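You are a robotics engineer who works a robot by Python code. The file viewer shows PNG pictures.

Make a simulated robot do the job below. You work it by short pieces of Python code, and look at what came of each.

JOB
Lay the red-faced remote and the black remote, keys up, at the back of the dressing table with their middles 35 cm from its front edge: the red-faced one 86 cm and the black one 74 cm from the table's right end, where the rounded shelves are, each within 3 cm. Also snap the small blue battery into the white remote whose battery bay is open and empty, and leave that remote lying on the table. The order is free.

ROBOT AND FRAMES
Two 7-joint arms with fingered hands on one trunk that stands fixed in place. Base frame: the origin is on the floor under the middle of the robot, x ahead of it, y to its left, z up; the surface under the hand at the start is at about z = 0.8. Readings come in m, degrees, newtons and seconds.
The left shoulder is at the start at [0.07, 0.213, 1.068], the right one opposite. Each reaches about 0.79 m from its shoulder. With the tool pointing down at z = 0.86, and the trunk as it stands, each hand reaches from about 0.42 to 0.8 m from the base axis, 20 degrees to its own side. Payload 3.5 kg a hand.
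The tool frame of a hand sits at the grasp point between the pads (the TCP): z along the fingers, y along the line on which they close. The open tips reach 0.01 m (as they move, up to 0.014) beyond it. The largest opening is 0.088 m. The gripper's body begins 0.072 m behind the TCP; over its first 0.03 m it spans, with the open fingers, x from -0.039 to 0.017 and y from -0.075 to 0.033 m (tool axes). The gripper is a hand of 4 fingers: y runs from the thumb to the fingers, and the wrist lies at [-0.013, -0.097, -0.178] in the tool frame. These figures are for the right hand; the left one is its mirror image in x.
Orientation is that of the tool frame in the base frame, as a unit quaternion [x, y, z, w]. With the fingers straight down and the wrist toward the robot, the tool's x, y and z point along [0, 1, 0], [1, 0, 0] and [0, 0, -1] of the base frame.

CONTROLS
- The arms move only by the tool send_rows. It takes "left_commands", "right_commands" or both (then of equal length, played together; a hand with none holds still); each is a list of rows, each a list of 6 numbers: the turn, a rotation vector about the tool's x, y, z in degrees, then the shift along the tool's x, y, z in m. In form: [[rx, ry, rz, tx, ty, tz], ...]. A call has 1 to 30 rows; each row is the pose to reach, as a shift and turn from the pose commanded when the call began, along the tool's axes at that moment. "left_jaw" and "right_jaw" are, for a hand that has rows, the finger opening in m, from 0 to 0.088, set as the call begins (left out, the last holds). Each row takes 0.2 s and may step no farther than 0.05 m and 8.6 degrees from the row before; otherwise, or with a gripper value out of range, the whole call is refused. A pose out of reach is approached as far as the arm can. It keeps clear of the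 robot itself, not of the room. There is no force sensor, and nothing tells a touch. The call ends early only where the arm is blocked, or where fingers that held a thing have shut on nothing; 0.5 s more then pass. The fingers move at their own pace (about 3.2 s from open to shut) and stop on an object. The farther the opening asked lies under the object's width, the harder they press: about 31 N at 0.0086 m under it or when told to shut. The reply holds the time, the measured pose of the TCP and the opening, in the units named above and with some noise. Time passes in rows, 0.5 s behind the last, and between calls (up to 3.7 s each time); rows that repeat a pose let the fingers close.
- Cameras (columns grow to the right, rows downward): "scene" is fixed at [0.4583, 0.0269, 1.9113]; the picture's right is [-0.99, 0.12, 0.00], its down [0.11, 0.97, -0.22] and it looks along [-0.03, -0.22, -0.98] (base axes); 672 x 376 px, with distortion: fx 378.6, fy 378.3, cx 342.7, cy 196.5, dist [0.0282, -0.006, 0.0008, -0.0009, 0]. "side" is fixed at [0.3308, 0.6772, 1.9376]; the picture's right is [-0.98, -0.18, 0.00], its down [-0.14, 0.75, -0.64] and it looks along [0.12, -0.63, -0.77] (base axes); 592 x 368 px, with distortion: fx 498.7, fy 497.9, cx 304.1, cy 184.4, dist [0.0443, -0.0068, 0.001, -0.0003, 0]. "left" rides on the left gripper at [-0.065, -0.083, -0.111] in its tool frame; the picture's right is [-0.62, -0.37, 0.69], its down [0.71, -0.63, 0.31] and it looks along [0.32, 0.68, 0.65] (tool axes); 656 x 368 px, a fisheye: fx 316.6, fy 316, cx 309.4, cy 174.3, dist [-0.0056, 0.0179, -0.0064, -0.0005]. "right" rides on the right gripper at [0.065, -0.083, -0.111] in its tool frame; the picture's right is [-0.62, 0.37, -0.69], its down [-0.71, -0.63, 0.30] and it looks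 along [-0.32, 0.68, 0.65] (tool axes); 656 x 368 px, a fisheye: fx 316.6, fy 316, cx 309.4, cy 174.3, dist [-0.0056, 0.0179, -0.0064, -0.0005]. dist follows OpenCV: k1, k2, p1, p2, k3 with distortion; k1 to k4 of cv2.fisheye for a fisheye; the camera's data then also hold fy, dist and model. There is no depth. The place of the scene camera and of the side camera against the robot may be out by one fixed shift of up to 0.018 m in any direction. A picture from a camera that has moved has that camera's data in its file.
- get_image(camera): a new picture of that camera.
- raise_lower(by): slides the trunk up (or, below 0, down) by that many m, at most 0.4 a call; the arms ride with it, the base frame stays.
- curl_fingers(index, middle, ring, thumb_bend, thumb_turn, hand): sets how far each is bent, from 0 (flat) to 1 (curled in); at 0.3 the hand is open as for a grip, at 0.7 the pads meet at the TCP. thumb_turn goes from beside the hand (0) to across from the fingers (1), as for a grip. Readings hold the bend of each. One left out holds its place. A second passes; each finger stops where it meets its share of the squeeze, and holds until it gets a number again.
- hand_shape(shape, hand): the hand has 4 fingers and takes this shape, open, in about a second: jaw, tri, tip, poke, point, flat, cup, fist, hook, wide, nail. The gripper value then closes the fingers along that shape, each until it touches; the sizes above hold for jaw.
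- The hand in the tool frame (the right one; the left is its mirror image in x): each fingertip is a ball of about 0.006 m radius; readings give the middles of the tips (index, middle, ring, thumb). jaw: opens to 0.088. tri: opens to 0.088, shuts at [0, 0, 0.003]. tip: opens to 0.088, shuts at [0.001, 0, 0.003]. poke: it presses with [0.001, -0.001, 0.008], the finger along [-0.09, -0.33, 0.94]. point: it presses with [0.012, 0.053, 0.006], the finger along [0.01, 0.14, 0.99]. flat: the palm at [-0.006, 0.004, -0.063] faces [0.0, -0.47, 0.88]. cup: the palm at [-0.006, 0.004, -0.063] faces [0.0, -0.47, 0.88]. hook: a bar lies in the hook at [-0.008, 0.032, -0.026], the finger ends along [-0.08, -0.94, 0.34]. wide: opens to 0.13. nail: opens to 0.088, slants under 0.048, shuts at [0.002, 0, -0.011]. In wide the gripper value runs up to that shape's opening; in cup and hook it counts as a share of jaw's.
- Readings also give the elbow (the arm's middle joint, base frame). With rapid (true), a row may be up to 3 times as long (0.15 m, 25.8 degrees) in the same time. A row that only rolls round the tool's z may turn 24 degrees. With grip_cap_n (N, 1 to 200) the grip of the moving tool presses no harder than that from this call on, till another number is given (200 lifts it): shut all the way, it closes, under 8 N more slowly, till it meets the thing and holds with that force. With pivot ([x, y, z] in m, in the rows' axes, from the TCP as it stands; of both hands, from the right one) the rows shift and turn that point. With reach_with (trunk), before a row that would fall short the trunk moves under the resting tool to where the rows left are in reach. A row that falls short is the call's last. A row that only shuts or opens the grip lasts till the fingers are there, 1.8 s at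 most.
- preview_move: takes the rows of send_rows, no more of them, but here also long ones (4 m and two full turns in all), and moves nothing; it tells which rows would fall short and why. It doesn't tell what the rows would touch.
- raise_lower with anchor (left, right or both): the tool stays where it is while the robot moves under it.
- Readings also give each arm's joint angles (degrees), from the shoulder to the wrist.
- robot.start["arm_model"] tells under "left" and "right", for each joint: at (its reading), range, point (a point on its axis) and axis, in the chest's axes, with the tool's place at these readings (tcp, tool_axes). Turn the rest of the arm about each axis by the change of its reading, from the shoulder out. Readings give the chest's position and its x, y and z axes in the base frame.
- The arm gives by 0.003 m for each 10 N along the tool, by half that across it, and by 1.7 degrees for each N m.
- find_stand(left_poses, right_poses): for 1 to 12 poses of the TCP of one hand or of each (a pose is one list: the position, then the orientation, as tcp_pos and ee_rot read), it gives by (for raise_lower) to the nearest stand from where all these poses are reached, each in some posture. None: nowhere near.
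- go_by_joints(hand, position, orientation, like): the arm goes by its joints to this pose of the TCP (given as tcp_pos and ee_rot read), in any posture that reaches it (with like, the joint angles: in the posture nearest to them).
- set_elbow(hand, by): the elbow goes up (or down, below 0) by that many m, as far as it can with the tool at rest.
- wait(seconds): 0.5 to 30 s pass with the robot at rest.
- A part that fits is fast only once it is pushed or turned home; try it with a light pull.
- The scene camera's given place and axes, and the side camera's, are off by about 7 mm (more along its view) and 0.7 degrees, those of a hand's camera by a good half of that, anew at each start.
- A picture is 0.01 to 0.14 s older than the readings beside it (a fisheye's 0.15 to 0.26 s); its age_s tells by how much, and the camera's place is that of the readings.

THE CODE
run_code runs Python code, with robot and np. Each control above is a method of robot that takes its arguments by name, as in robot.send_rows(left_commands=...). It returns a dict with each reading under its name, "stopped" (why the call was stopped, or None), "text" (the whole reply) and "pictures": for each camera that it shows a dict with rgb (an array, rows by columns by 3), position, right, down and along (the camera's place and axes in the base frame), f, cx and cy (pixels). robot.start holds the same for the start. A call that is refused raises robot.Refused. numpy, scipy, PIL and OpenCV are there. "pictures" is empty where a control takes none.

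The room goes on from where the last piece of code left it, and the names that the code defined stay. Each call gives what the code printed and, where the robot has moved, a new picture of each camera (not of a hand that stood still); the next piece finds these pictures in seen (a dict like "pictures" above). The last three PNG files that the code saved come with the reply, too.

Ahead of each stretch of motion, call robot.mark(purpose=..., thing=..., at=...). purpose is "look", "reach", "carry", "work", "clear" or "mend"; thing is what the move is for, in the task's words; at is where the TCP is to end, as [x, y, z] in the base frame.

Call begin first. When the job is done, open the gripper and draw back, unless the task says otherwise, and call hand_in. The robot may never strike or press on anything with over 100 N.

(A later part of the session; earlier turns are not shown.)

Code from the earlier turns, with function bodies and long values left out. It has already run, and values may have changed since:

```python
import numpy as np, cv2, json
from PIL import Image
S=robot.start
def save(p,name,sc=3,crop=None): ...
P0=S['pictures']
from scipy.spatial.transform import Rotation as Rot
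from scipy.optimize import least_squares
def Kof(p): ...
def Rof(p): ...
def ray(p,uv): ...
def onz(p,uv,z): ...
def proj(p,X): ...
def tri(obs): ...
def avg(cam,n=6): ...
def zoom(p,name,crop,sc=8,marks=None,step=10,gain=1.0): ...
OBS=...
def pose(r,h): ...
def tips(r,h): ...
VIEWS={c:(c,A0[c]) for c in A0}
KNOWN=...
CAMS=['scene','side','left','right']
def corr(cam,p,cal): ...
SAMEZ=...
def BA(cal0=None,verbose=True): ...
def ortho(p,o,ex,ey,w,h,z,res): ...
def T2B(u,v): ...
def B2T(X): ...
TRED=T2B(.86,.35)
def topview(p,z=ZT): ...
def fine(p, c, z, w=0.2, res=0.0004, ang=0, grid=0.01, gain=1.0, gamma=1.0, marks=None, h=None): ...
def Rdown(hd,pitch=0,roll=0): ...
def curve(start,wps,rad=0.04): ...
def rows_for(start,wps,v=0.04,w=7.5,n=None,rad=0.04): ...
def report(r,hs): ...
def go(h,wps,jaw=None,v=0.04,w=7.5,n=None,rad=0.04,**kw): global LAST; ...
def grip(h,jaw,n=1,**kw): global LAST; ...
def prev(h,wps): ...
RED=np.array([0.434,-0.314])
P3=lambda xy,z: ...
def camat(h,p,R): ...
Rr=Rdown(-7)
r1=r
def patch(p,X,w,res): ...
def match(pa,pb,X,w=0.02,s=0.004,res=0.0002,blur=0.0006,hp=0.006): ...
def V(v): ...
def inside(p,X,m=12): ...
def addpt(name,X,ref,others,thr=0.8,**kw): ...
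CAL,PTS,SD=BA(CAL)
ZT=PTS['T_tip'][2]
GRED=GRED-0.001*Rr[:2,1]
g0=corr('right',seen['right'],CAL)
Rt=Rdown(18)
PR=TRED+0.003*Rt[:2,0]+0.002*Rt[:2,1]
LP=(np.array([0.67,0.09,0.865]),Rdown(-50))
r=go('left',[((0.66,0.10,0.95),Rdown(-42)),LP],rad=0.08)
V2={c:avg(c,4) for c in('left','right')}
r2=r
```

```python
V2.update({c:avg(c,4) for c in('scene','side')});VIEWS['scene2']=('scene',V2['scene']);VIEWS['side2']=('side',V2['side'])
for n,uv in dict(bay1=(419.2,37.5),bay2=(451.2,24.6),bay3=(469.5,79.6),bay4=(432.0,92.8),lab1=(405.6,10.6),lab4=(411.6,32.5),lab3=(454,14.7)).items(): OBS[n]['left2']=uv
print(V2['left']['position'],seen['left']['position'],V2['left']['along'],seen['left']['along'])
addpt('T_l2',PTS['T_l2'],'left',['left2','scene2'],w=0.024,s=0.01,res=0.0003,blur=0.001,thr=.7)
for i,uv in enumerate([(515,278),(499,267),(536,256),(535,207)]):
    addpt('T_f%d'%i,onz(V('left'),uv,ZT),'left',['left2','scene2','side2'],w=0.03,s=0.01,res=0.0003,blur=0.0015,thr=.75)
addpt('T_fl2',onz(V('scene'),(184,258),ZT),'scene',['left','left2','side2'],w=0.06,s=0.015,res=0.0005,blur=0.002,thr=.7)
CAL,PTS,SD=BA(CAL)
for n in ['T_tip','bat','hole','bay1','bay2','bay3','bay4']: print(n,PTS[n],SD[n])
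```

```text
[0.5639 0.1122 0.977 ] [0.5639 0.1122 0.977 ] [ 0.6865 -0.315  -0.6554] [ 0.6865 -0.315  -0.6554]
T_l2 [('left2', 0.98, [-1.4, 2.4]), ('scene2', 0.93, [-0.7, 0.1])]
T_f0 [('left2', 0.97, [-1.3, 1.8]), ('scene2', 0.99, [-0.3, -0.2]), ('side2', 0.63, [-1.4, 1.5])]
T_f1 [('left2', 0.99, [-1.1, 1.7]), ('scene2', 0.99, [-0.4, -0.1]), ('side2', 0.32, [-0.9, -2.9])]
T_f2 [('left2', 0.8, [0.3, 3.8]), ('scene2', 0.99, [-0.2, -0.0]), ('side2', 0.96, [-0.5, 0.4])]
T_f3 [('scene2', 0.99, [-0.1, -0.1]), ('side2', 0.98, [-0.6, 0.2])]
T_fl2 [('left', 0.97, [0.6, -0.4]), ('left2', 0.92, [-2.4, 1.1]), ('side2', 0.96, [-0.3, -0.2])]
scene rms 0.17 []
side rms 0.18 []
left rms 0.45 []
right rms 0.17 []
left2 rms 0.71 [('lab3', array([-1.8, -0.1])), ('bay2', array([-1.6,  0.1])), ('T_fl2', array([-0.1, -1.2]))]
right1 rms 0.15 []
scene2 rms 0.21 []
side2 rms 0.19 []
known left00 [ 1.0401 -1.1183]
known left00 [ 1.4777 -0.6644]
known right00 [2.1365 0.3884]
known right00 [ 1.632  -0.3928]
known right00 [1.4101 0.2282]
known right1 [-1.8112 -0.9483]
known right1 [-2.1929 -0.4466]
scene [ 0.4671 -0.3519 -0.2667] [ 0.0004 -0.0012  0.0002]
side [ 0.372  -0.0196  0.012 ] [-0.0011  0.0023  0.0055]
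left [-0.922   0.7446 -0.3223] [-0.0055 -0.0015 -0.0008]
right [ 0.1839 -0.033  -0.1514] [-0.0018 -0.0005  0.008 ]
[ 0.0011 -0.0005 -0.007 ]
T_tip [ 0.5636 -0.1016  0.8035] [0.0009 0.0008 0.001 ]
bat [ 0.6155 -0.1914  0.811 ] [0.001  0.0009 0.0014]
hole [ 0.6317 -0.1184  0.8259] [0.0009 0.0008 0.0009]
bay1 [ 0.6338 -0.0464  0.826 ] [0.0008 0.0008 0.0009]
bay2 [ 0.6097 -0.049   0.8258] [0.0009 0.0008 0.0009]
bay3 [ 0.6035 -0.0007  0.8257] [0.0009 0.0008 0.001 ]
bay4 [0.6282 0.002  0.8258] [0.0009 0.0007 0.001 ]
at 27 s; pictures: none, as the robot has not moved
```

```python
n_=avg('left',4);print(n_['position'],n_['along'],n_['age_s'])
print(cv2.phaseCorrelate(V2['left']['rgb'][:150,380:620].mean(2),n_['rgb'][:150,380:620].mean(2)))
VOFF={}
def voff(q,o):
    q=dict(q);R=Rof(q);q['position']=q['position']+o[3:];q['right'],q['down'],q['along']=(Rot.from_rotvec(o[:3]).as_matrix()@R).T;return q
def V(v): return voff(corr(*VIEWS[v],CAL),VOFF.get(v,np.zeros(6)))
def BA(cal0,verbose=True,sp=0.0012,sr=0.25):
    names=list(OBS)
    X0=np.array([tri([(V(v),np.array(uv)) for v,uv in OBS[n].items()])[0] for n in names])
    byv={}
    for i,n in enumerate(names):
        for v,uv in OBS[n].items(): byv.setdefault(v,[[],[]]); byv[v][0].append(i);byv[v][1].append(uv)
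    hv=[v for v in byv if VIEWS[v][0] in('left','right')];nh=6*len(hv)
    groups=SAMEZ+[[n for n in names if n.startswith('T_')]]
    sig=np.r_[([np.radians(.5)]*3+[.005,.005,.009])*2,([np.radians(.35)]*3+[.003,.003,.005])*2,[.008]*3,([np.radians(sr)]*3+[sp]*3)*len(hv)]
    def f(x,rep=False):
        cal=x[:27];off=dict(zip(hv,x[27:27+nh].reshape(-1,6)));X=x[27+nh:].reshape(-1,3);res=[x[:27+nh]/sig]
        V0={v:corr(*VIEWS[v],cal) for v in VIEWS};Vv={v:(voff(V0[v],off[v]) if v in off else V0[v]) for v in byv}
        for v,(ii,uv) in byv.items():
            e=np.atleast_2d(proj(Vv[v],X[ii]))-np.array(uv); res.append(e.ravel()/(0.3 if VIEWS[v][0] in('scene','side') else 0.5))
            if rep: print(v,'rms',np.sqrt((e**2).mean()).round(2),[(names[i],np.round(x,1)) for i,x in zip(ii,e) if np.abs(x).max()>1.0],(np.degrees(off[v][:3]).round(2),(off[v][3:]*1e3).round(1)) if v in off else '')
        for v,Xk,uv,s in KNOWN:
            e=proj(V0[v],Xk)-uv;res.append(e/s)
            if rep and np.abs(e).max()>1.5: print('known',v,e)
        for g in groups:
            z=X[[names.index(n) for n in g if n in names],2];res.append((z-z.mean())/0.0005)
        return np.concatenate(res)
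    s=least_squares(f,np.r_[cal0,np.concatenate([VOFF.get(v,np.zeros(6)) for v in hv]),X0.ravel()],loss='soft_l1',f_scale=2,x_scale=0.003,max_nfev=25)
    if verbose:f(s.x,True)
    cal=s.x[:27];X=dict(zip(names,s.x[27+nh:].reshape(-1,3)));VOFF.update(dict(zip(hv,s.x[27:27+nh].reshape(-1,6))))
    C=np.linalg.inv(s.jac.T@s.jac);sd=dict(zip(names,np.sqrt(np.diag(C))[27+nh:].reshape(-1,3)))
    if verbose:
        for i,c in enumerate(CAMS): print(c,np.degrees(cal[6*i:6*i+3]),cal[6*i+3:6*i+6])
        print(cal[24:])
    return cal,X,sd
CAL,PTS,SD=BA(CAL)
for n in ['T_tip','bat','hole','bay1','bay2','bay3','bay4']: print(n,PTS[n],SD[n])
ZT=PTS['T_tip'][2]
Image.fromarray(np.hstack([fine(V(c),PTS['bat'],ZT+.00525,w=0.07,res=0.0002,ang=-38,grid=.005) for c in ['scene2','side2','left','right','right3']])).save('z1.png')
```

```text
[0.5639 0.1122 0.977 ] [ 0.6865 -0.315  -0.6554] 0.208
((-0.015585921784719403, 0.0025033087976140678), 0.9963060847835168)
scene rms 0.16 [] 
side rms 0.18 [] 
left rms 0.35 [('bay3', array([0.1, 1.1]))] (array([0.08, 0.07, 0.23]), array([-0.6,  0. , -1.1]))
right rms 0.13 [] (array([-0.01,  0.03, -0.02]), array([-0.3, -0.1, -0.2]))
left2 rms 0.58 [('lab3', array([-1.4, -0. ])), ('bay2', array([-1.3,  0.2])), ('T_l2', array([ 1.1, -0.4]))] (array([0.03, 0.25, 0.03]), array([1.6, 0.7, 2.3]))
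right1 rms 0.04 [] (array([0.01, 0.11, 0.01]), array([-0.4, -0.2, -0.5]))
scene2 rms 0.2 [] 
side2 rms 0.17 [] 
known right00 [1.7954 0.8079]
known right1 [-2.1249 -0.7046]
known right1 [-2.5726 -0.3563]
scene [ 0.4246 -0.3184 -0.0638] [ 0.0011 -0.0015 -0.0001]
side [0.3517 0.0656 0.2084] [-0.0021  0.0024  0.0053]
left [-0.3116  0.65   -0.2702] [-0.0046  0.0002 -0.0006]
right [ 0.0753 -0.0593 -0.0106] [-0.0016 -0.0011  0.0069]
[ 0.0017 -0.0005 -0.0063]
T_tip [ 0.5635 -0.1014  0.804 ] [0.0014 0.0011 0.0019]
bat [ 0.6151 -0.1912  0.8113] [0.0015 0.0012 0.002 ]
hole [ 0.6313 -0.1183  0.8268] [0.0015 0.0012 0.0018]
bay1 [ 0.634  -0.0465  0.8271] [0.0015 0.0011 0.0018]
bay2 [ 0.6098 -0.049   0.8269] [0.0015 0.0011 0.0018]
bay3 [ 0.6039 -0.0006  0.8266] [0.0014 0.0011 0.0018]
bay4 [0.6287 0.002  0.8267] [0.0015 0.0011 0.0018]
at 27 s; pictures: z1.png
```

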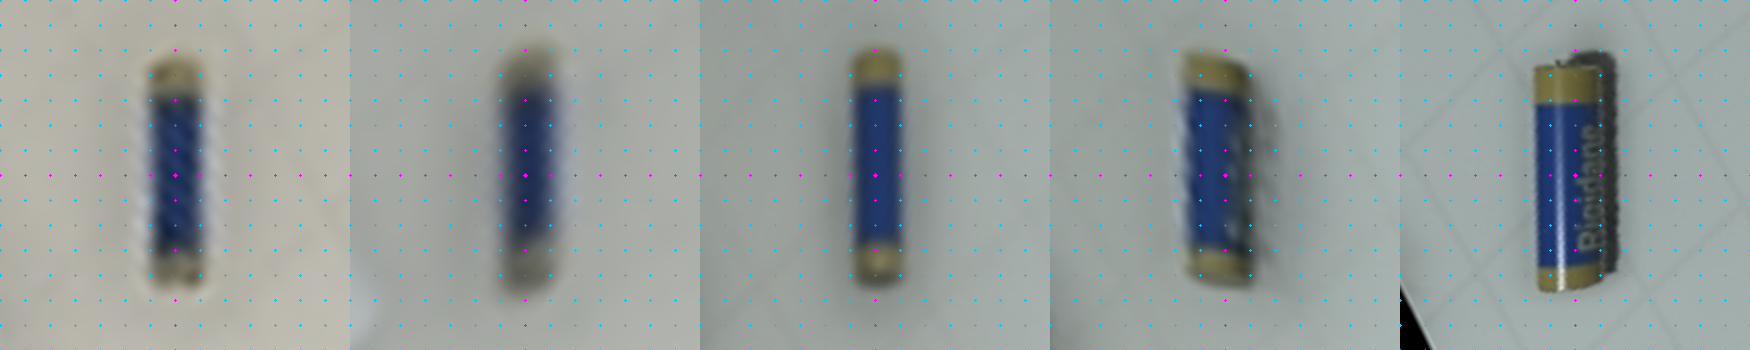

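```python
BAT=PTS['bat'][:2].copy();Rb=Rdown(52)
robot.mark(purpose='reach',thing='small blue battery',at=P3(BAT,.815).tolist())
r=robot.hand_shape(shape='tri',hand='right');report(r,['right'])
r=go('right',[(P3(BAT,.862),Rb),(P3(BAT,.835),Rb)],jaw=0.026,v=0.03,rad=0.03)
```

```text
t 27.5 stopped: None
right [ 0.648  -0.3371  0.86  ] err mm [-0.7 -0.2  0. ] rot err [-0.11 -0.35  0.18] open 0.0829 tri [0.3, 0.3, 0.92, 0.34, 0.97]
 tips [[0.0061, 0.0493, 0.0015], [-0.0072, 0.05, 0.0036], [-0.021, -0.0061, -0.0424], [0.0003, -0.0504, 0.0009]] 
 joints [118.4, 9.3, -30.9, 65.6, -43.4, -12.2, -8.5] elbow [0.3366, -0.2749, 1.1828] chest [0.0046, -0.0012, 1.0679]
8 rows
t 30.1 stopped: None
right [ 0.6145 -0.1895  0.8369] err mm [-0.6  1.7  1.9] rot err [0.29 0.14 0.28] open 0.026 tri [0.58, 0.58, 0.95, 0.58, 1.0]
 tips [[0.0075, 0.019, 0.0027], [-0.0066, 0.019, 0.0029], [-0.0209, -0.0068, -0.046], [0.0003, -0.0192, 0.002]] 
 joints [115.4, -1.4, -28.7, 68.1, -58.6, -11.4, -25.5] elbow [0.3469, -0.2212, 1.1731] chest [0.0058, -0.0005, 1.0684]
at 30 s; pictures: scene, right, side
```

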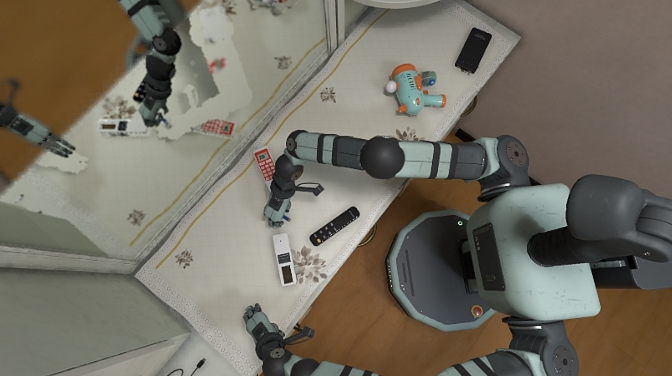

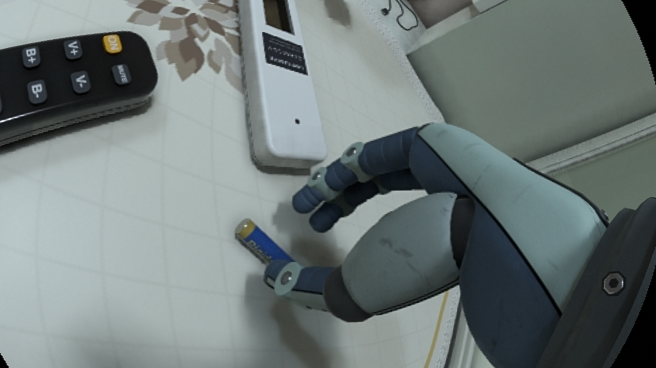

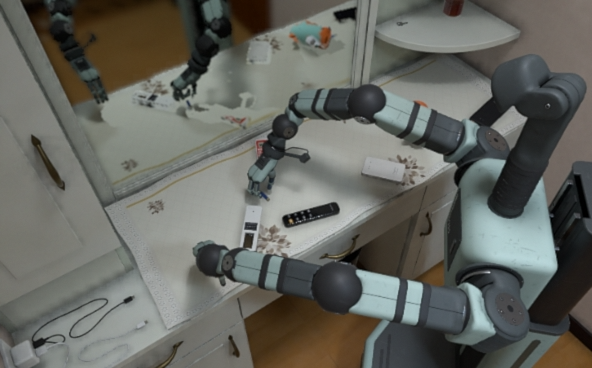

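```python
V4={c:avg(c,4) for c in('right','side','scene')};r4=r
for c in V4: VIEWS[c+'4']=(c,V4[c])
def tcp_of(h,pic):
    p0,R0=pose(S,h);c0=P0[h];M=R0.T@Rof(c0);t=R0.T@(c0['position']-p0)
    R=Rof(pic)@M.T;return pic['position']-R@t,R
print(tcp_of('right',V4['right'])[0],tcp_of('right',seen['right'])[0])
zoom(V4['right'],'z1.png',(220,0,340,135),8,marks=proj(V('right4'),np.array([PTS[k] for k in('hole','lab1','lab2','lab3','lab4','bay1','bay2')])))
zoom(V4['right'],'z2.png',(220,175,350,310),8,marks=proj(V('right4'),np.r_[tips(r4,'right'),[PTS['bat']]]),gain=1.3)
for n in('orange','mute'): addpt(n,PTS[n],'right',['right4'],w=0.014,s=0.008,blur=0.001)
addpt('hole',PTS['hole'],'left',['right4'],w=0.012,s=0.006,blur=0.001)
addpt('T_f3',PTS['T_f3'],'left',['right4','right'],w=0.024,s=0.008,res=0.0003,blur=0.0015)
for i,uv in enumerate([(30,110),(170,60),(60,180),(220,40)]):
    addpt('T_h%d'%i,onz(V('right3'),uv,ZT),'right3',['right','right1','right2','right4'],w=0.04,s=0.006,res=0.0004,blur=0.001,hp=0.004,thr=0.7)
```

```text
[ 0.6153 -0.1908  0.8381] [ 0.6153 -0.1908  0.8381]
orange [('right4', 0.97, [0.4, -1.1])]
mute [('right4', 0.98, [0.4, -1.3])]
hole [('right4', 0.98, [-2.3, -1.6])]
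T_f3 [('right4', 0.99, [1.3, 0.9]), ('right', 0.95, [0.4, 1.4])]
T_h0 [('right', 0.1, [4.3, 0.5]), ('right1', 0, None), ('right2', 0, None), ('right4', 0.09, [3.5, -2.1])]
T_h1 [('right', 0.86, [0.1, -0.1]), ('right2', 0, None), ('right4', 0.3, [0.1, 4.3])]
T_h2 [('right', 0.92, [0.8, 0.5]), ('right1', 0.94, [0.9, 0.5]), ('right2', 0.32, [2.5, 0.6])]
T_h3 [('right', 0.79, [-0.5, -0.3]), ('right4', 0, None)]
at 30 s; pictures: z1.png, z2.png
```

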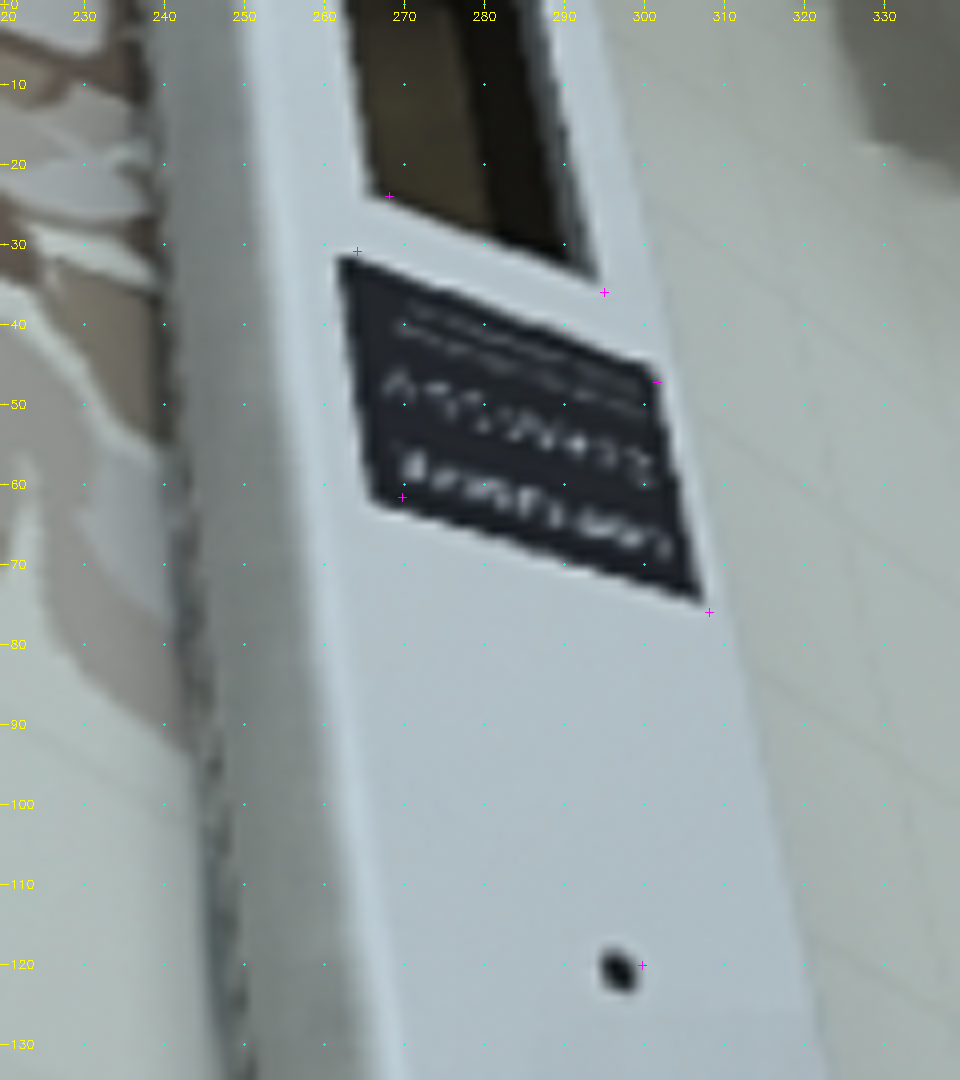

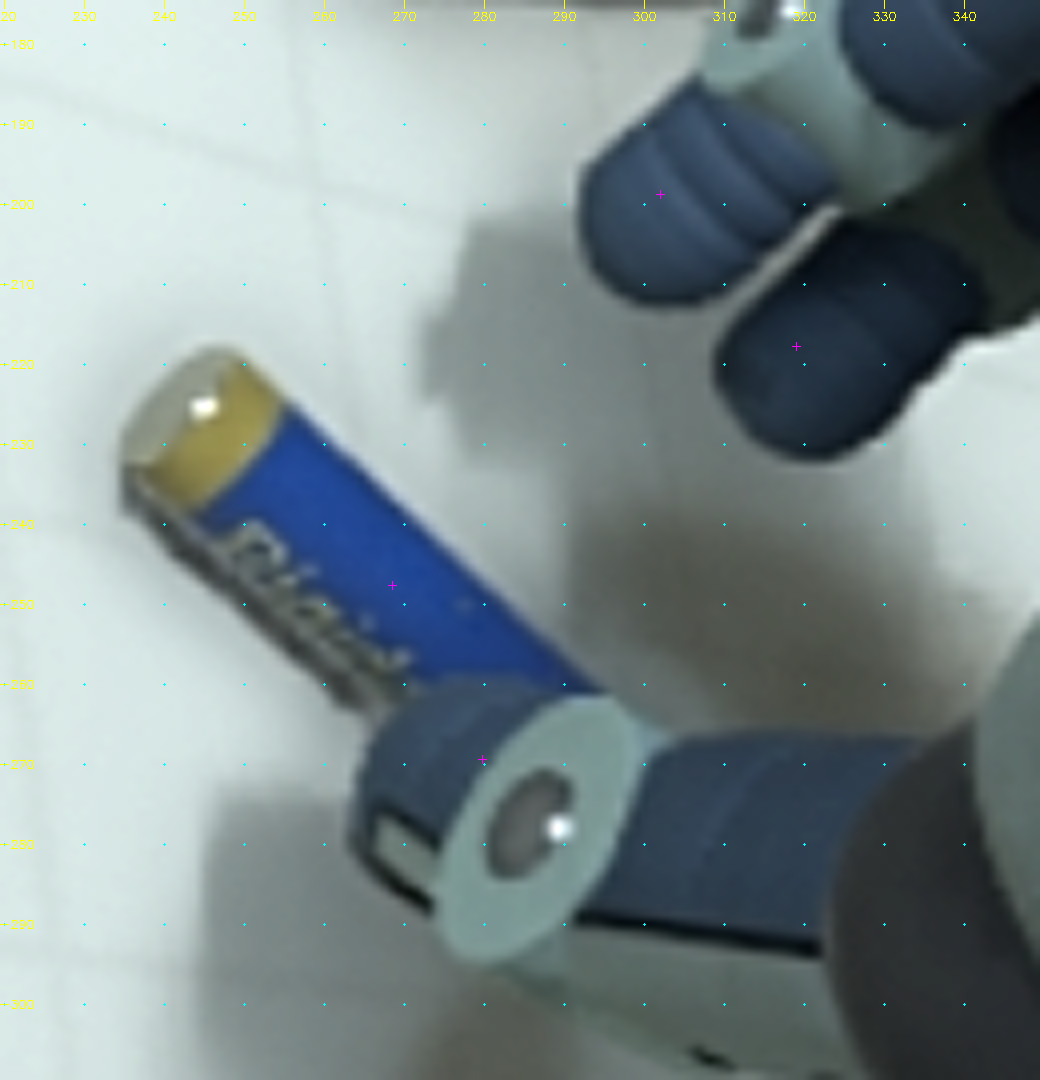

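```python
for n,uv in dict(bay1=(294.4,35.2),bay2=(265.4,23.9),lab1=(307.7,75.5),lab4=(301.4,45.8),lab3=(261.4,31.0),lab2=(265.8,62.1)).items(): OBS[n]['right4']=uv
MOUNT={'right':np.array([.065,-.083,-.111]),'left':np.array([-.065,-.083,-.111])}
def tcp_of(h,pic):
    p0,R0=pose(S,h);M=R0.T@Rof(P0[h]);R=Rof(pic)@M.T;return pic['position']-R@MOUNT[h],R
for nm,rr,h in[('right00',S,'right'),('right',S,'right'),('right1',r1,'right'),('right3',r2,'right'),('right4',r4,'right'),('left00',S,'left'),('left2',r2,'left')]:
    p,R=tcp_of(h,VIEWS[nm][1]);p1,R1=pose(rr,h);print(nm,((p-p1)@R*1e3).round(1),np.degrees(Rot.from_matrix(R1.T@R).as_rotvec()).round(2))
# fingertip constraints in tool frame through the picture's own pose
KNOWN=[k for k in KNOWN if not k[0].startswith(('right','left'))]
def addtips(v,tt,uvs,s=1.2):
    p,R=tcp_of(VIEWS[v][0],VIEWS[v][1])
    for t,uv in zip(tt,uvs): KNOWN.append((v,p+R@np.array(t),uv,s))
addtips('left00',S['left_fingertips'],[(300,162.5),(286,179.3),(268,193.2)])
addtips('right00',S['right_fingertips'],[(327.5,166),(342,184.2),(360.2,198.8)])
addtips('right1',r1['right_fingertips'],[(320.6,177),(336.8,194.8),(355.7,209)])
addtips('right4',r4['right_fingertips'],[(303.5,201),(320.4,220.6)])
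CAL,PTS,SD=BA(CAL)
for n in ['T_tip','bat','hole','bay1','bay2','bay3','bay4']: print(n,PTS[n],SD[n])
ZT=PTS['T_tip'][2]
Image.fromarray(np.hstack([fine(V(c),BAT,ZT+.00525,w=0.07,res=0.0002,ang=-38,grid=.005,marks=tips(r4,'right')) for c in ['scene2','side2','left','right3','right4']])).save('z1.png')
```

```text
right00 [1.3 0.2 1.1] [ 0. -0. -0.]
right [1.5 0.5 1. ] [ 0.05  0.06 -0.01]
right1 [-0.1  0.7  0.3] [-0.07  0.11  0.  ]
right3 [1.2 0.5 0.2] [-0.16  0.13  0.02]
right4 [-0.2 -0.4 -0.2] [-0.28 -0.03  0.01]
left00 [-0.7 -0.9 -0.3] [ 0. -0. -0.]
left2 [-0.8 -0.9 -0.3] [-0.01  0.2  -0.01]
scene rms 0.19 [] 
side rms 0.21 [] 
left rms 0.42 [('bay2', array([0.8, 1.1])), ('bay3', array([0.2, 1.1]))] (array([0.14, 0.07, 0.25]), array([-0.7,  0.2, -1.4]))
right rms 0.14 [] (array([-0.05, -0.04,  0.02]), array([-0.1, -0.3, -0.5]))
right4 rms 0.53 [('lab2', array([ 1.1, -0. ])), ('T_f3', array([-1.5,  0. ]))] (array([-0.11,  0.07, -0.18]), array([-0.1, -0.7,  1.8]))
left2 rms 0.48 [('T_l2', array([ 1. , -0.5]))] (array([0.05, 0.28, 0.08]), array([1.8, 1.1, 2.3]))
right1 rms 0.05 [] (array([-0.03,  0.07, -0.03]), array([-0.7, -0.3, -0.5]))
scene2 rms 0.22 [] 
side2 rms 0.26 [] 
right3 rms 0.05 [] (array([-0.05,  0.06, -0.  ]), array([ 0.2,  0. , -0.6]))
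known right1 [ 1.5459 -0.0816]
scene [ 0.3599 -0.3119 -0.1009] [ 0.0008 -0.0018  0.0001]
side [0.3177 0.0358 0.1787] [-0.0018  0.0024  0.0052]
left [-0.325   0.568  -0.2779] [-0.0038  0.0001 -0.0008]
right [-0.1666 -0.2563 -0.0013] [-0.0017 -0.0023  0.0074]
[ 0.0015 -0.0012 -0.0065]
T_tip [ 0.5634 -0.1011  0.8037] [0.0012 0.0009 0.0015]
bat [ 0.6152 -0.191   0.8103] [0.0013 0.0009 0.0017]
hole [ 0.6311 -0.1183  0.8255] [0.0012 0.0008 0.0014]
bay1 [ 0.6339 -0.046   0.8268] [0.0012 0.0009 0.0014]
bay2 [ 0.6092 -0.0487  0.8261] [0.0012 0.0009 0.0014]
bay3 [ 0.6037 -0.0004  0.8259] [0.0012 0.001  0.0015]
bay4 [0.6286 0.0022 0.826 ] [0.0013 0.001  0.0014]
at 30 s; pictures: z1.png
```

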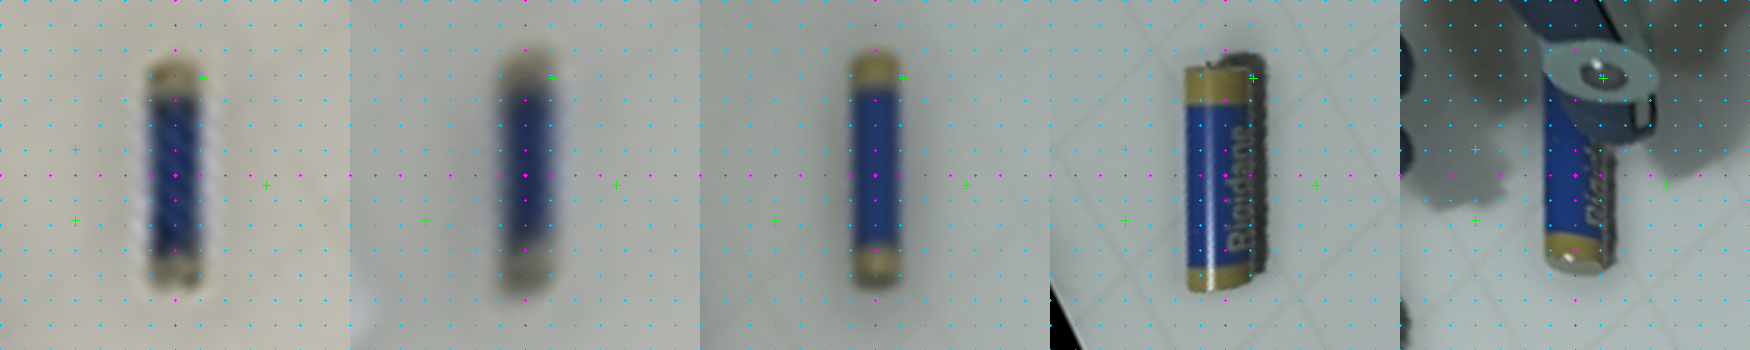

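```python
OBS['bn']=dict(right4=(248.5,232.2),right3=(59.3,40.7),left=(563.4,126.1),right=(148.3,56.6))
OBS['bf']=dict(right3=(108,57.3),left=(557.4,104.4),right=(169.4,58.7))
SAMEZ.append(['bn','bf'])
NC=27+8
def corr(cam,p,cal):
    i=CAMS.index(cam);c=cal[6*i:6*i+6];R=Rof(p)
    q=dict(p);q['position']=np.array(p['position'])+R@c[3:]+(cal[24:27] if i<2 else 0)
    q['f']=p['f']*(1+cal[27+i]);q['fy']=p['fy']*(1+cal[27+i])
    if i>=2: q['cx']=p['cx']+cal[31+2*(i-2)]*300;q['cy']=p['cy']+cal[32+2*(i-2)]*300
    R2=R@Rot.from_rotvec(c[:3]).as_matrix();q['right'],q['down'],q['along']=R2.T;return q
def BA(cal0,verbose=True,sp=0.0008,sr=0.15):
    names=list(OBS)
    X0=np.array([tri([(V(v),np.array(uv)) for v,uv in OBS[n].items()])[0] for n in names])
    byv={}
    for i,n in enumerate(names):
        for v,uv in OBS[n].items(): byv.setdefault(v,[[],[]]); byv[v][0].append(i);byv[v][1].append(uv)
    hv=[v for v in byv if VIEWS[v][0] in('left','right')];nh=6*len(hv)
    groups=SAMEZ+[[n for n in names if n.startswith('T_')]]
    sig=np.r_[([np.radians(.5)]*3+[.005,.005,.009])*2,([np.radians(.35)]*3+[.003,.003,.005])*2,[.008]*3,[.01]*4,[.01]*4,([np.radians(sr)]*3+[sp]*3)*len(hv)]
    def f(x,rep=False):
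        cal=x[:NC];off=dict(zip(hv,x[NC:NC+nh].reshape(-1,6)));X=x[NC+nh:].reshape(-1,3);res=[x[:NC+nh]/sig]
        V0={v:corr(*VIEWS[v],cal) for v in VIEWS};Vv={v:(voff(V0[v],off[v]) if v in off else V0[v]) for v in byv}
        for v,(ii,uv) in byv.items():
            e=np.atleast_2d(proj(Vv[v],X[ii]))-np.array(uv); res.append(e.ravel()/(0.3 if VIEWS[v][0] in('scene','side') else 0.4))
            if rep: print(v,'rms',np.sqrt((e**2).mean()).round(2),[(names[i],np.round(x,1)) for i,x in zip(ii,e) if np.abs(x).max()>1.0],(np.degrees(off[v][:3]).round(2),(off[v][3:]*1e3).round(1)) if v in off else '')
        for v,Xk,uv,s in KNOWN:
            e=proj(V0[v],Xk)-uv;res.append(e/s)
            if rep and np.abs(e).max()>1.5: print('known',v,e)
        for g in groups:
            z=X[[names.index(n) for n in g if n in names],2];res.append((z-z.mean())/0.0004)
        return np.concatenate(res)
    s=least_squares(f,np.r_[cal0,np.concatenate([VOFF.get(v,np.zeros(6)) for v in hv]),X0.ravel()],loss='soft_l1',f_scale=2,x_scale=0.003,max_nfev=25)
    if verbose:f(s.x,True)
    cal=s.x[:NC];X=dict(zip(names,s.x[NC+nh:].reshape(-1,3)));VOFF.update(dict(zip(hv,s.x[NC:NC+nh].reshape(-1,6))))
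    C=np.linalg.inv(s.jac.T@s.jac);sd=dict(zip(names,np.sqrt(np.diag(C))[NC+nh:].reshape(-1,3)))
    if verbose:
        for i,c in enumerate(CAMS): print(c,np.degrees(cal[6*i:6*i+3]),cal[6*i+3:6*i+6])
        print(cal[24:],'cost',s.cost)
    return cal,X,sd
CAL=np.r_[CAL[:27],np.zeros(8)]
CAL,PTS,SD=BA(CAL)
for n in ['T_tip','bat','bn','bf','r1','hole','bay1','bay2','bay3','bay4']: print(n,PTS[n],SD[n])
ZT=PTS['T_tip'][2]
Image.fromarray(np.hstack([fine(V(c),BAT,ZT+.00525,w=0.07,res=0.0002,ang=-38,grid=.005,marks=tips(r4,'right')) for c in ['scene2','side4','left','right3','right4']])).save('z1.png')
```

```text
scene rms 0.21 [] 
side rms 0.23 [] 
left rms 0.46 [('lab3', array([0.9, 1. ])), ('bay2', array([0.9, 1.2])), ('bay3', array([0.1, 1.2]))] (array([0.1 , 0.07, 0.16]), array([-0.9,  0.4, -0.9]))
right rms 0.15 [] (array([ 0.02, -0.03,  0.08]), array([-0.3,  0.2,  0.2]))
right4 rms 0.55 [('hole', array([ 1., -0.])), ('lab2', array([1.3, 0. ])), ('T_f3', array([-1.5,  0.2]))] (array([ 0.  ,  0.  , -0.22]), array([-0.3, -0.4,  0.8]))
left2 rms 0.4 [] (array([-0.05,  0.05,  0.01]), array([1.1, 0.1, 1.6]))
right1 rms 0.05 [] (array([-0.02,  0.04,  0.05]), array([-0.4, -0.3, -0.2]))
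scene2 rms 0.24 [] 
side2 rms 0.28 [] 
right3 rms 0.14 [] (array([-0.06, -0.01, -0.03]), array([ 0.7, -0.1, -0.8]))
known right1 [ 1.5057 -0.1144]
scene [ 0.3896 -0.298  -0.0775] [ 0.0007 -0.0022  0.0029]
side [0.3835 0.0777 0.1693] [-0.0022  0.0028  0.0023]
left [-0.2957  0.3042 -0.426 ] [-0.005   0.0001 -0.0016]
right [0.1047 0.0615 0.0694] [-0.0023 -0.0026  0.0073]
[ 0.0022 -0.0006 -0.0074  0.0011  0.0064  0.0058  0.003  -0.0113 -0.0007  0.0024 -0.0073] cost 109.2958638122412
T_tip [ 0.5636 -0.1022  0.8038] [0.001  0.0007 0.0012]
bat [ 0.6149 -0.1916  0.8111] [0.0011 0.0007 0.0013]
bn [ 0.6023 -0.1835  0.8118] [0.001  0.0006 0.0012]
bf [ 0.6272 -0.2017  0.8116] [0.0011 0.0007 0.0012]
r1 [ 0.4515 -0.2856  0.8235] [0.0009 0.0007 0.0013]
hole [ 0.6306 -0.119   0.8259] [0.001  0.0006 0.0011]
bay1 [ 0.6336 -0.0471  0.827 ] [0.001  0.0007 0.0011]
bay2 [ 0.6089 -0.0499  0.8263] [0.001  0.0007 0.0011]
bay3 [ 0.6035 -0.0014  0.8262] [0.001  0.0007 0.0011]
bay4 [0.6284 0.001  0.8263] [0.001  0.0007 0.0011]
at 30 s; pictures: z1.png
```

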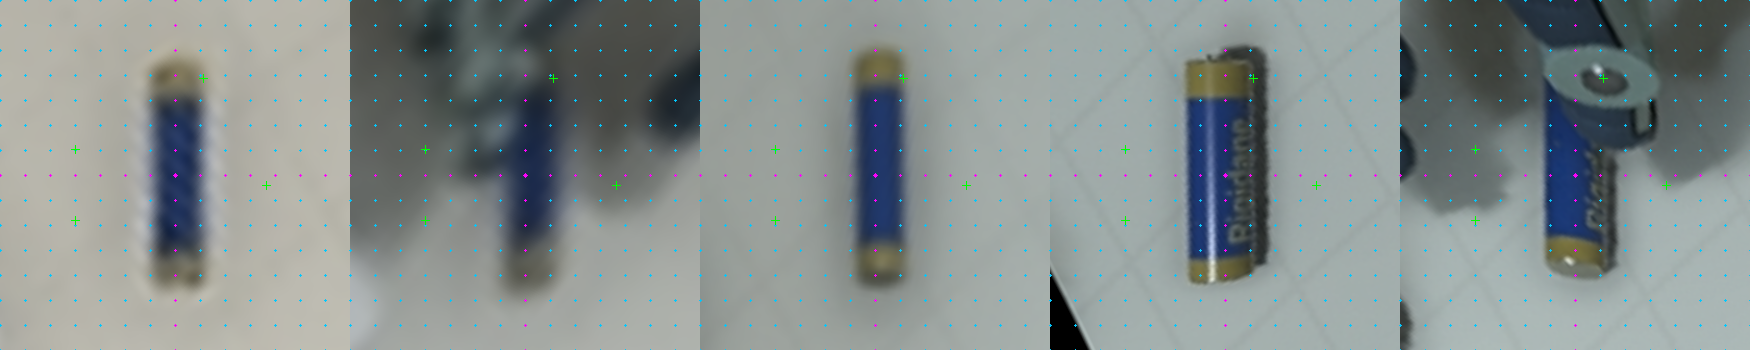

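```python
OBS={(k.replace('T_','C_') if k not in('T_tip','T_f3') else k):v for k,v in OBS.items()}
CAL,PTS,SD=BA(CAL)
for n in PTS:
    if n[:2] in('C_','T_') or n in['bat','bn','bf','r1','ok','hole','bay1','bay2','bay3','bay4']: print(n,PTS[n],SD[n])
```

```text
scene rms 0.21 [] 
side rms 0.24 [] 
left rms 0.44 [('lab3', array([0.7, 1.1])), ('bay2', array([0.8, 1.3])), ('bay3', array([0.1, 1.2]))] (array([0.08, 0.07, 0.16]), array([-0.7,  0.5, -0.8]))
right rms 0.16 [] (array([ 0.02, -0.06,  0.11]), array([-0.1, -0. ,  0.2]))
right4 rms 0.5 [('hole', array([ 1., -0.])), ('lab2', array([1.2, 0.1])), ('T_f3', array([-1.3, -0.1]))] (array([ 0.  ,  0.05, -0.23]), array([-0.4, -0.3,  0.6]))
left2 rms 0.35 [] (array([-0.04,  0.05,  0.01]), array([0.9, 0.1, 1.4]))
right1 rms 0.05 [] (array([-0.01,  0.03,  0.06]), array([-0.5, -0.2, -0. ]))
scene2 rms 0.22 [] 
side2 rms 0.3 [] 
right3 rms 0.13 [] (array([-0.09,  0.03, -0.07]), array([ 0.5, -0.2, -1.1]))
scene [ 0.3888 -0.2271 -0.0508] [ 0.0006 -0.0019  0.0041]
side [0.3246 0.1276 0.0253] [-0.0024  0.002   0.0013]
left [-0.3188  0.3504 -0.3911] [-0.0059 -0.0001 -0.0017]
right [-0.0174 -0.0364  0.1525] [-0.0014 -0.003   0.007 ]
[ 0.0033 -0.0008 -0.0066  0.001   0.0066  0.009   0.0048 -0.0154 -0.0013  0.0058 -0.0073] cost 102.10877263629071
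hole [ 0.6304 -0.1189  0.8256] [0.001  0.0006 0.0011]
ok [ 0.4777 -0.1505  0.8245] [0.0009 0.0008 0.0012]
bat [ 0.6146 -0.1915  0.811 ] [0.0011 0.0007 0.0013]
bay1 [ 0.6335 -0.0471  0.8266] [0.001  0.0007 0.0011]
bay2 [ 0.6088 -0.0497  0.8259] [0.001  0.0007 0.0011]
bay3 [ 0.6035 -0.0015  0.8258] [0.001  0.0008 0.0012]
bay4 [0.6283 0.001  0.8259] [0.001  0.0007 0.0011]
C_yel [ 0.988 -0.086  0.8  ] [0.0025 0.0015 0.0027]
C_leaf [ 0.9076 -0.0804  0.8006] [0.0021 0.0013 0.0024]
r1 [ 0.4512 -0.2853  0.8241] [0.0009 0.0008 0.0014]
T_tip [ 0.5631 -0.1021  0.8048] [0.001  0.0007 0.0013]
C_l2 [ 0.5822 -0.0055  0.8021] [0.001  0.0008 0.0014]
C_g0 [ 0.5556 -0.2424  0.8042] [0.0017 0.0007 0.002 ]
C_g1 [ 0.6029 -0.2938  0.804 ] [0.0019 0.0008 0.002 ]
C_g3 [ 0.5141 -0.2122  0.8048] [0.0016 0.0008 0.0022]
C_f0 [ 0.5163 -0.0099  0.804 ] [0.001  0.0008 0.0014]
C_f1 [ 0.5408 -0.003   0.8033] [0.001  0.0008 0.0014]
C_f2 [ 0.5196 -0.0457  0.8022] [0.001  0.0008 0.0014]
T_f3 [ 0.5637 -0.0827  0.805 ] [0.001  0.0007 0.0012]
C_fl2 [ 0.9068 -0.105   0.8011] [0.002  0.0013 0.0022]
C_h1 [ 0.6733 -0.2071  0.801 ] [0.0022 0.0013 0.0026]
C_h2 [ 0.5784 -0.2553  0.8036] [0.001  0.0006 0.0014]
C_h3 [ 0.7251 -0.1968  0.8   ] [0.0036 0.0018 0.0034]
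bn [ 0.6022 -0.1833  0.8114] [0.001  0.0006 0.0012]
bf [ 0.6271 -0.2016  0.8112] [0.0011 0.0007 0.0012]
at 30 s; pictures: none, as the robot has not moved
```

```python
Rb=Rdown(52.6);GB=np.array([0.6168,-0.194])
robot.mark(purpose='reach',thing='small blue battery',at=P3(GB,.813).tolist())
r=go('right',[(P3(GB,.8128),Rb)],v=0.012)
V5={c:avg(c,3) for c in('right','side')};r5=r
for c in V5: VIEWS[c+'5']=(c,V5[c])
print(tcp_of('right',V5['right'])[0])
zoom(V5['right'],'z2.png',(230,175,360,310),8,marks=proj(V('right5'),np.r_[tips(r5,'right'),[PTS['bn'],PTS['bf']]]),gain=1.3)
```

```text
4 rows
t 31.2 stopped: None
right [ 0.615  -0.1939  0.8149] err mm [-1.8  0.1  2.1] rot err [ 0.07 -0.15 -0.1 ] open 0.026 tri [0.58, 0.58, 0.95, 0.58, 1.0]
 tips [[0.0075, 0.019, 0.0027], [-0.0066, 0.019, 0.0029], [-0.0209, -0.0068, -0.046], [-0.001, -0.0192, 0.0025]] 
 joints [112.0, -0.2, -28.2, 65.7, -58.2, -10.5, -27.2] elbow [0.3516, -0.2267, 1.1546] chest [0.0058, -0.0005, 1.0684]
[ 0.6165 -0.1928  0.8136]
at 32 s; pictures: scene, right, side, z2.png
```

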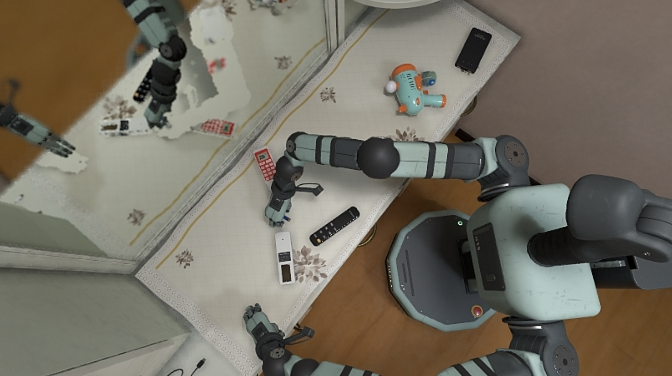

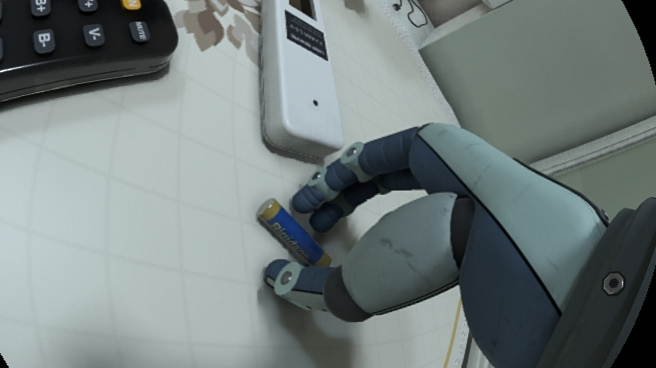

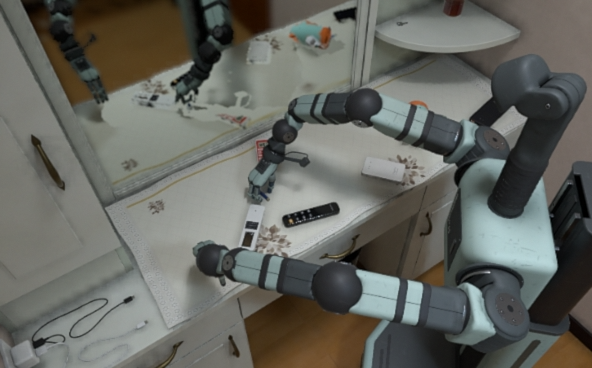

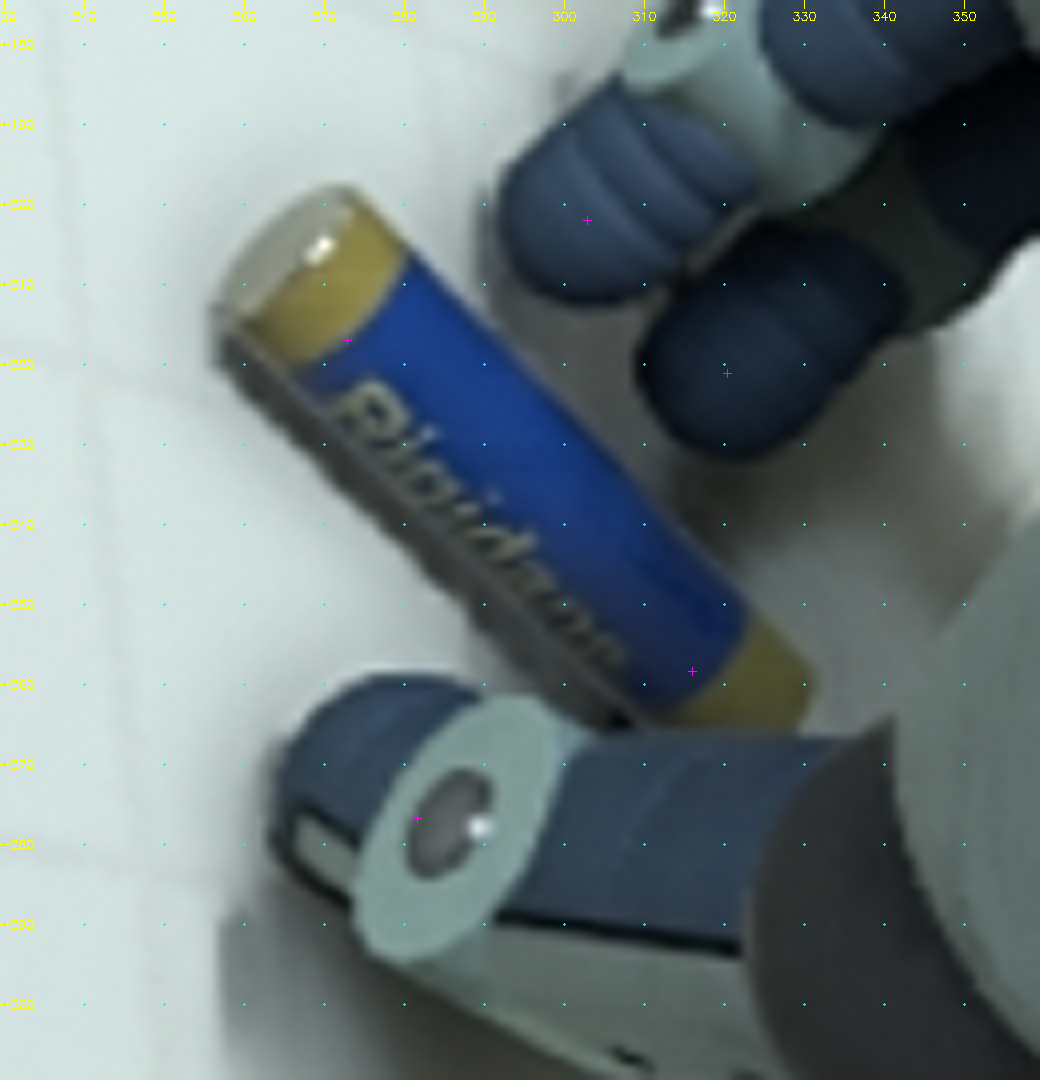

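```python
VIEWS['scene5']=('scene',avg('scene',3));VIEWS['left5']=('left',avg('left',3))
WC=(0.625,-0.064)
a=np.hstack([fine(V(c),WC,.826,w=0.1,h=0.2,res=0.0004,ang=-83) for c in ['scene','scene1','scene2','scene4','scene5']])
b=np.hstack([fine(V(c),WC,.826,w=0.1,h=0.2,res=0.0004,ang=-83) for c in ['left','left2','right4','right5','left5']])
Image.fromarray(np.vstack([a,b])).save('z1.png')
save(VIEWS['left5'][1],'z2.png',2)
zoom(V5['side'],'z3.png',(170,120,330,290),6)
```

```text
at 32 s; pictures: z1.png, z2.png, z3.png
```

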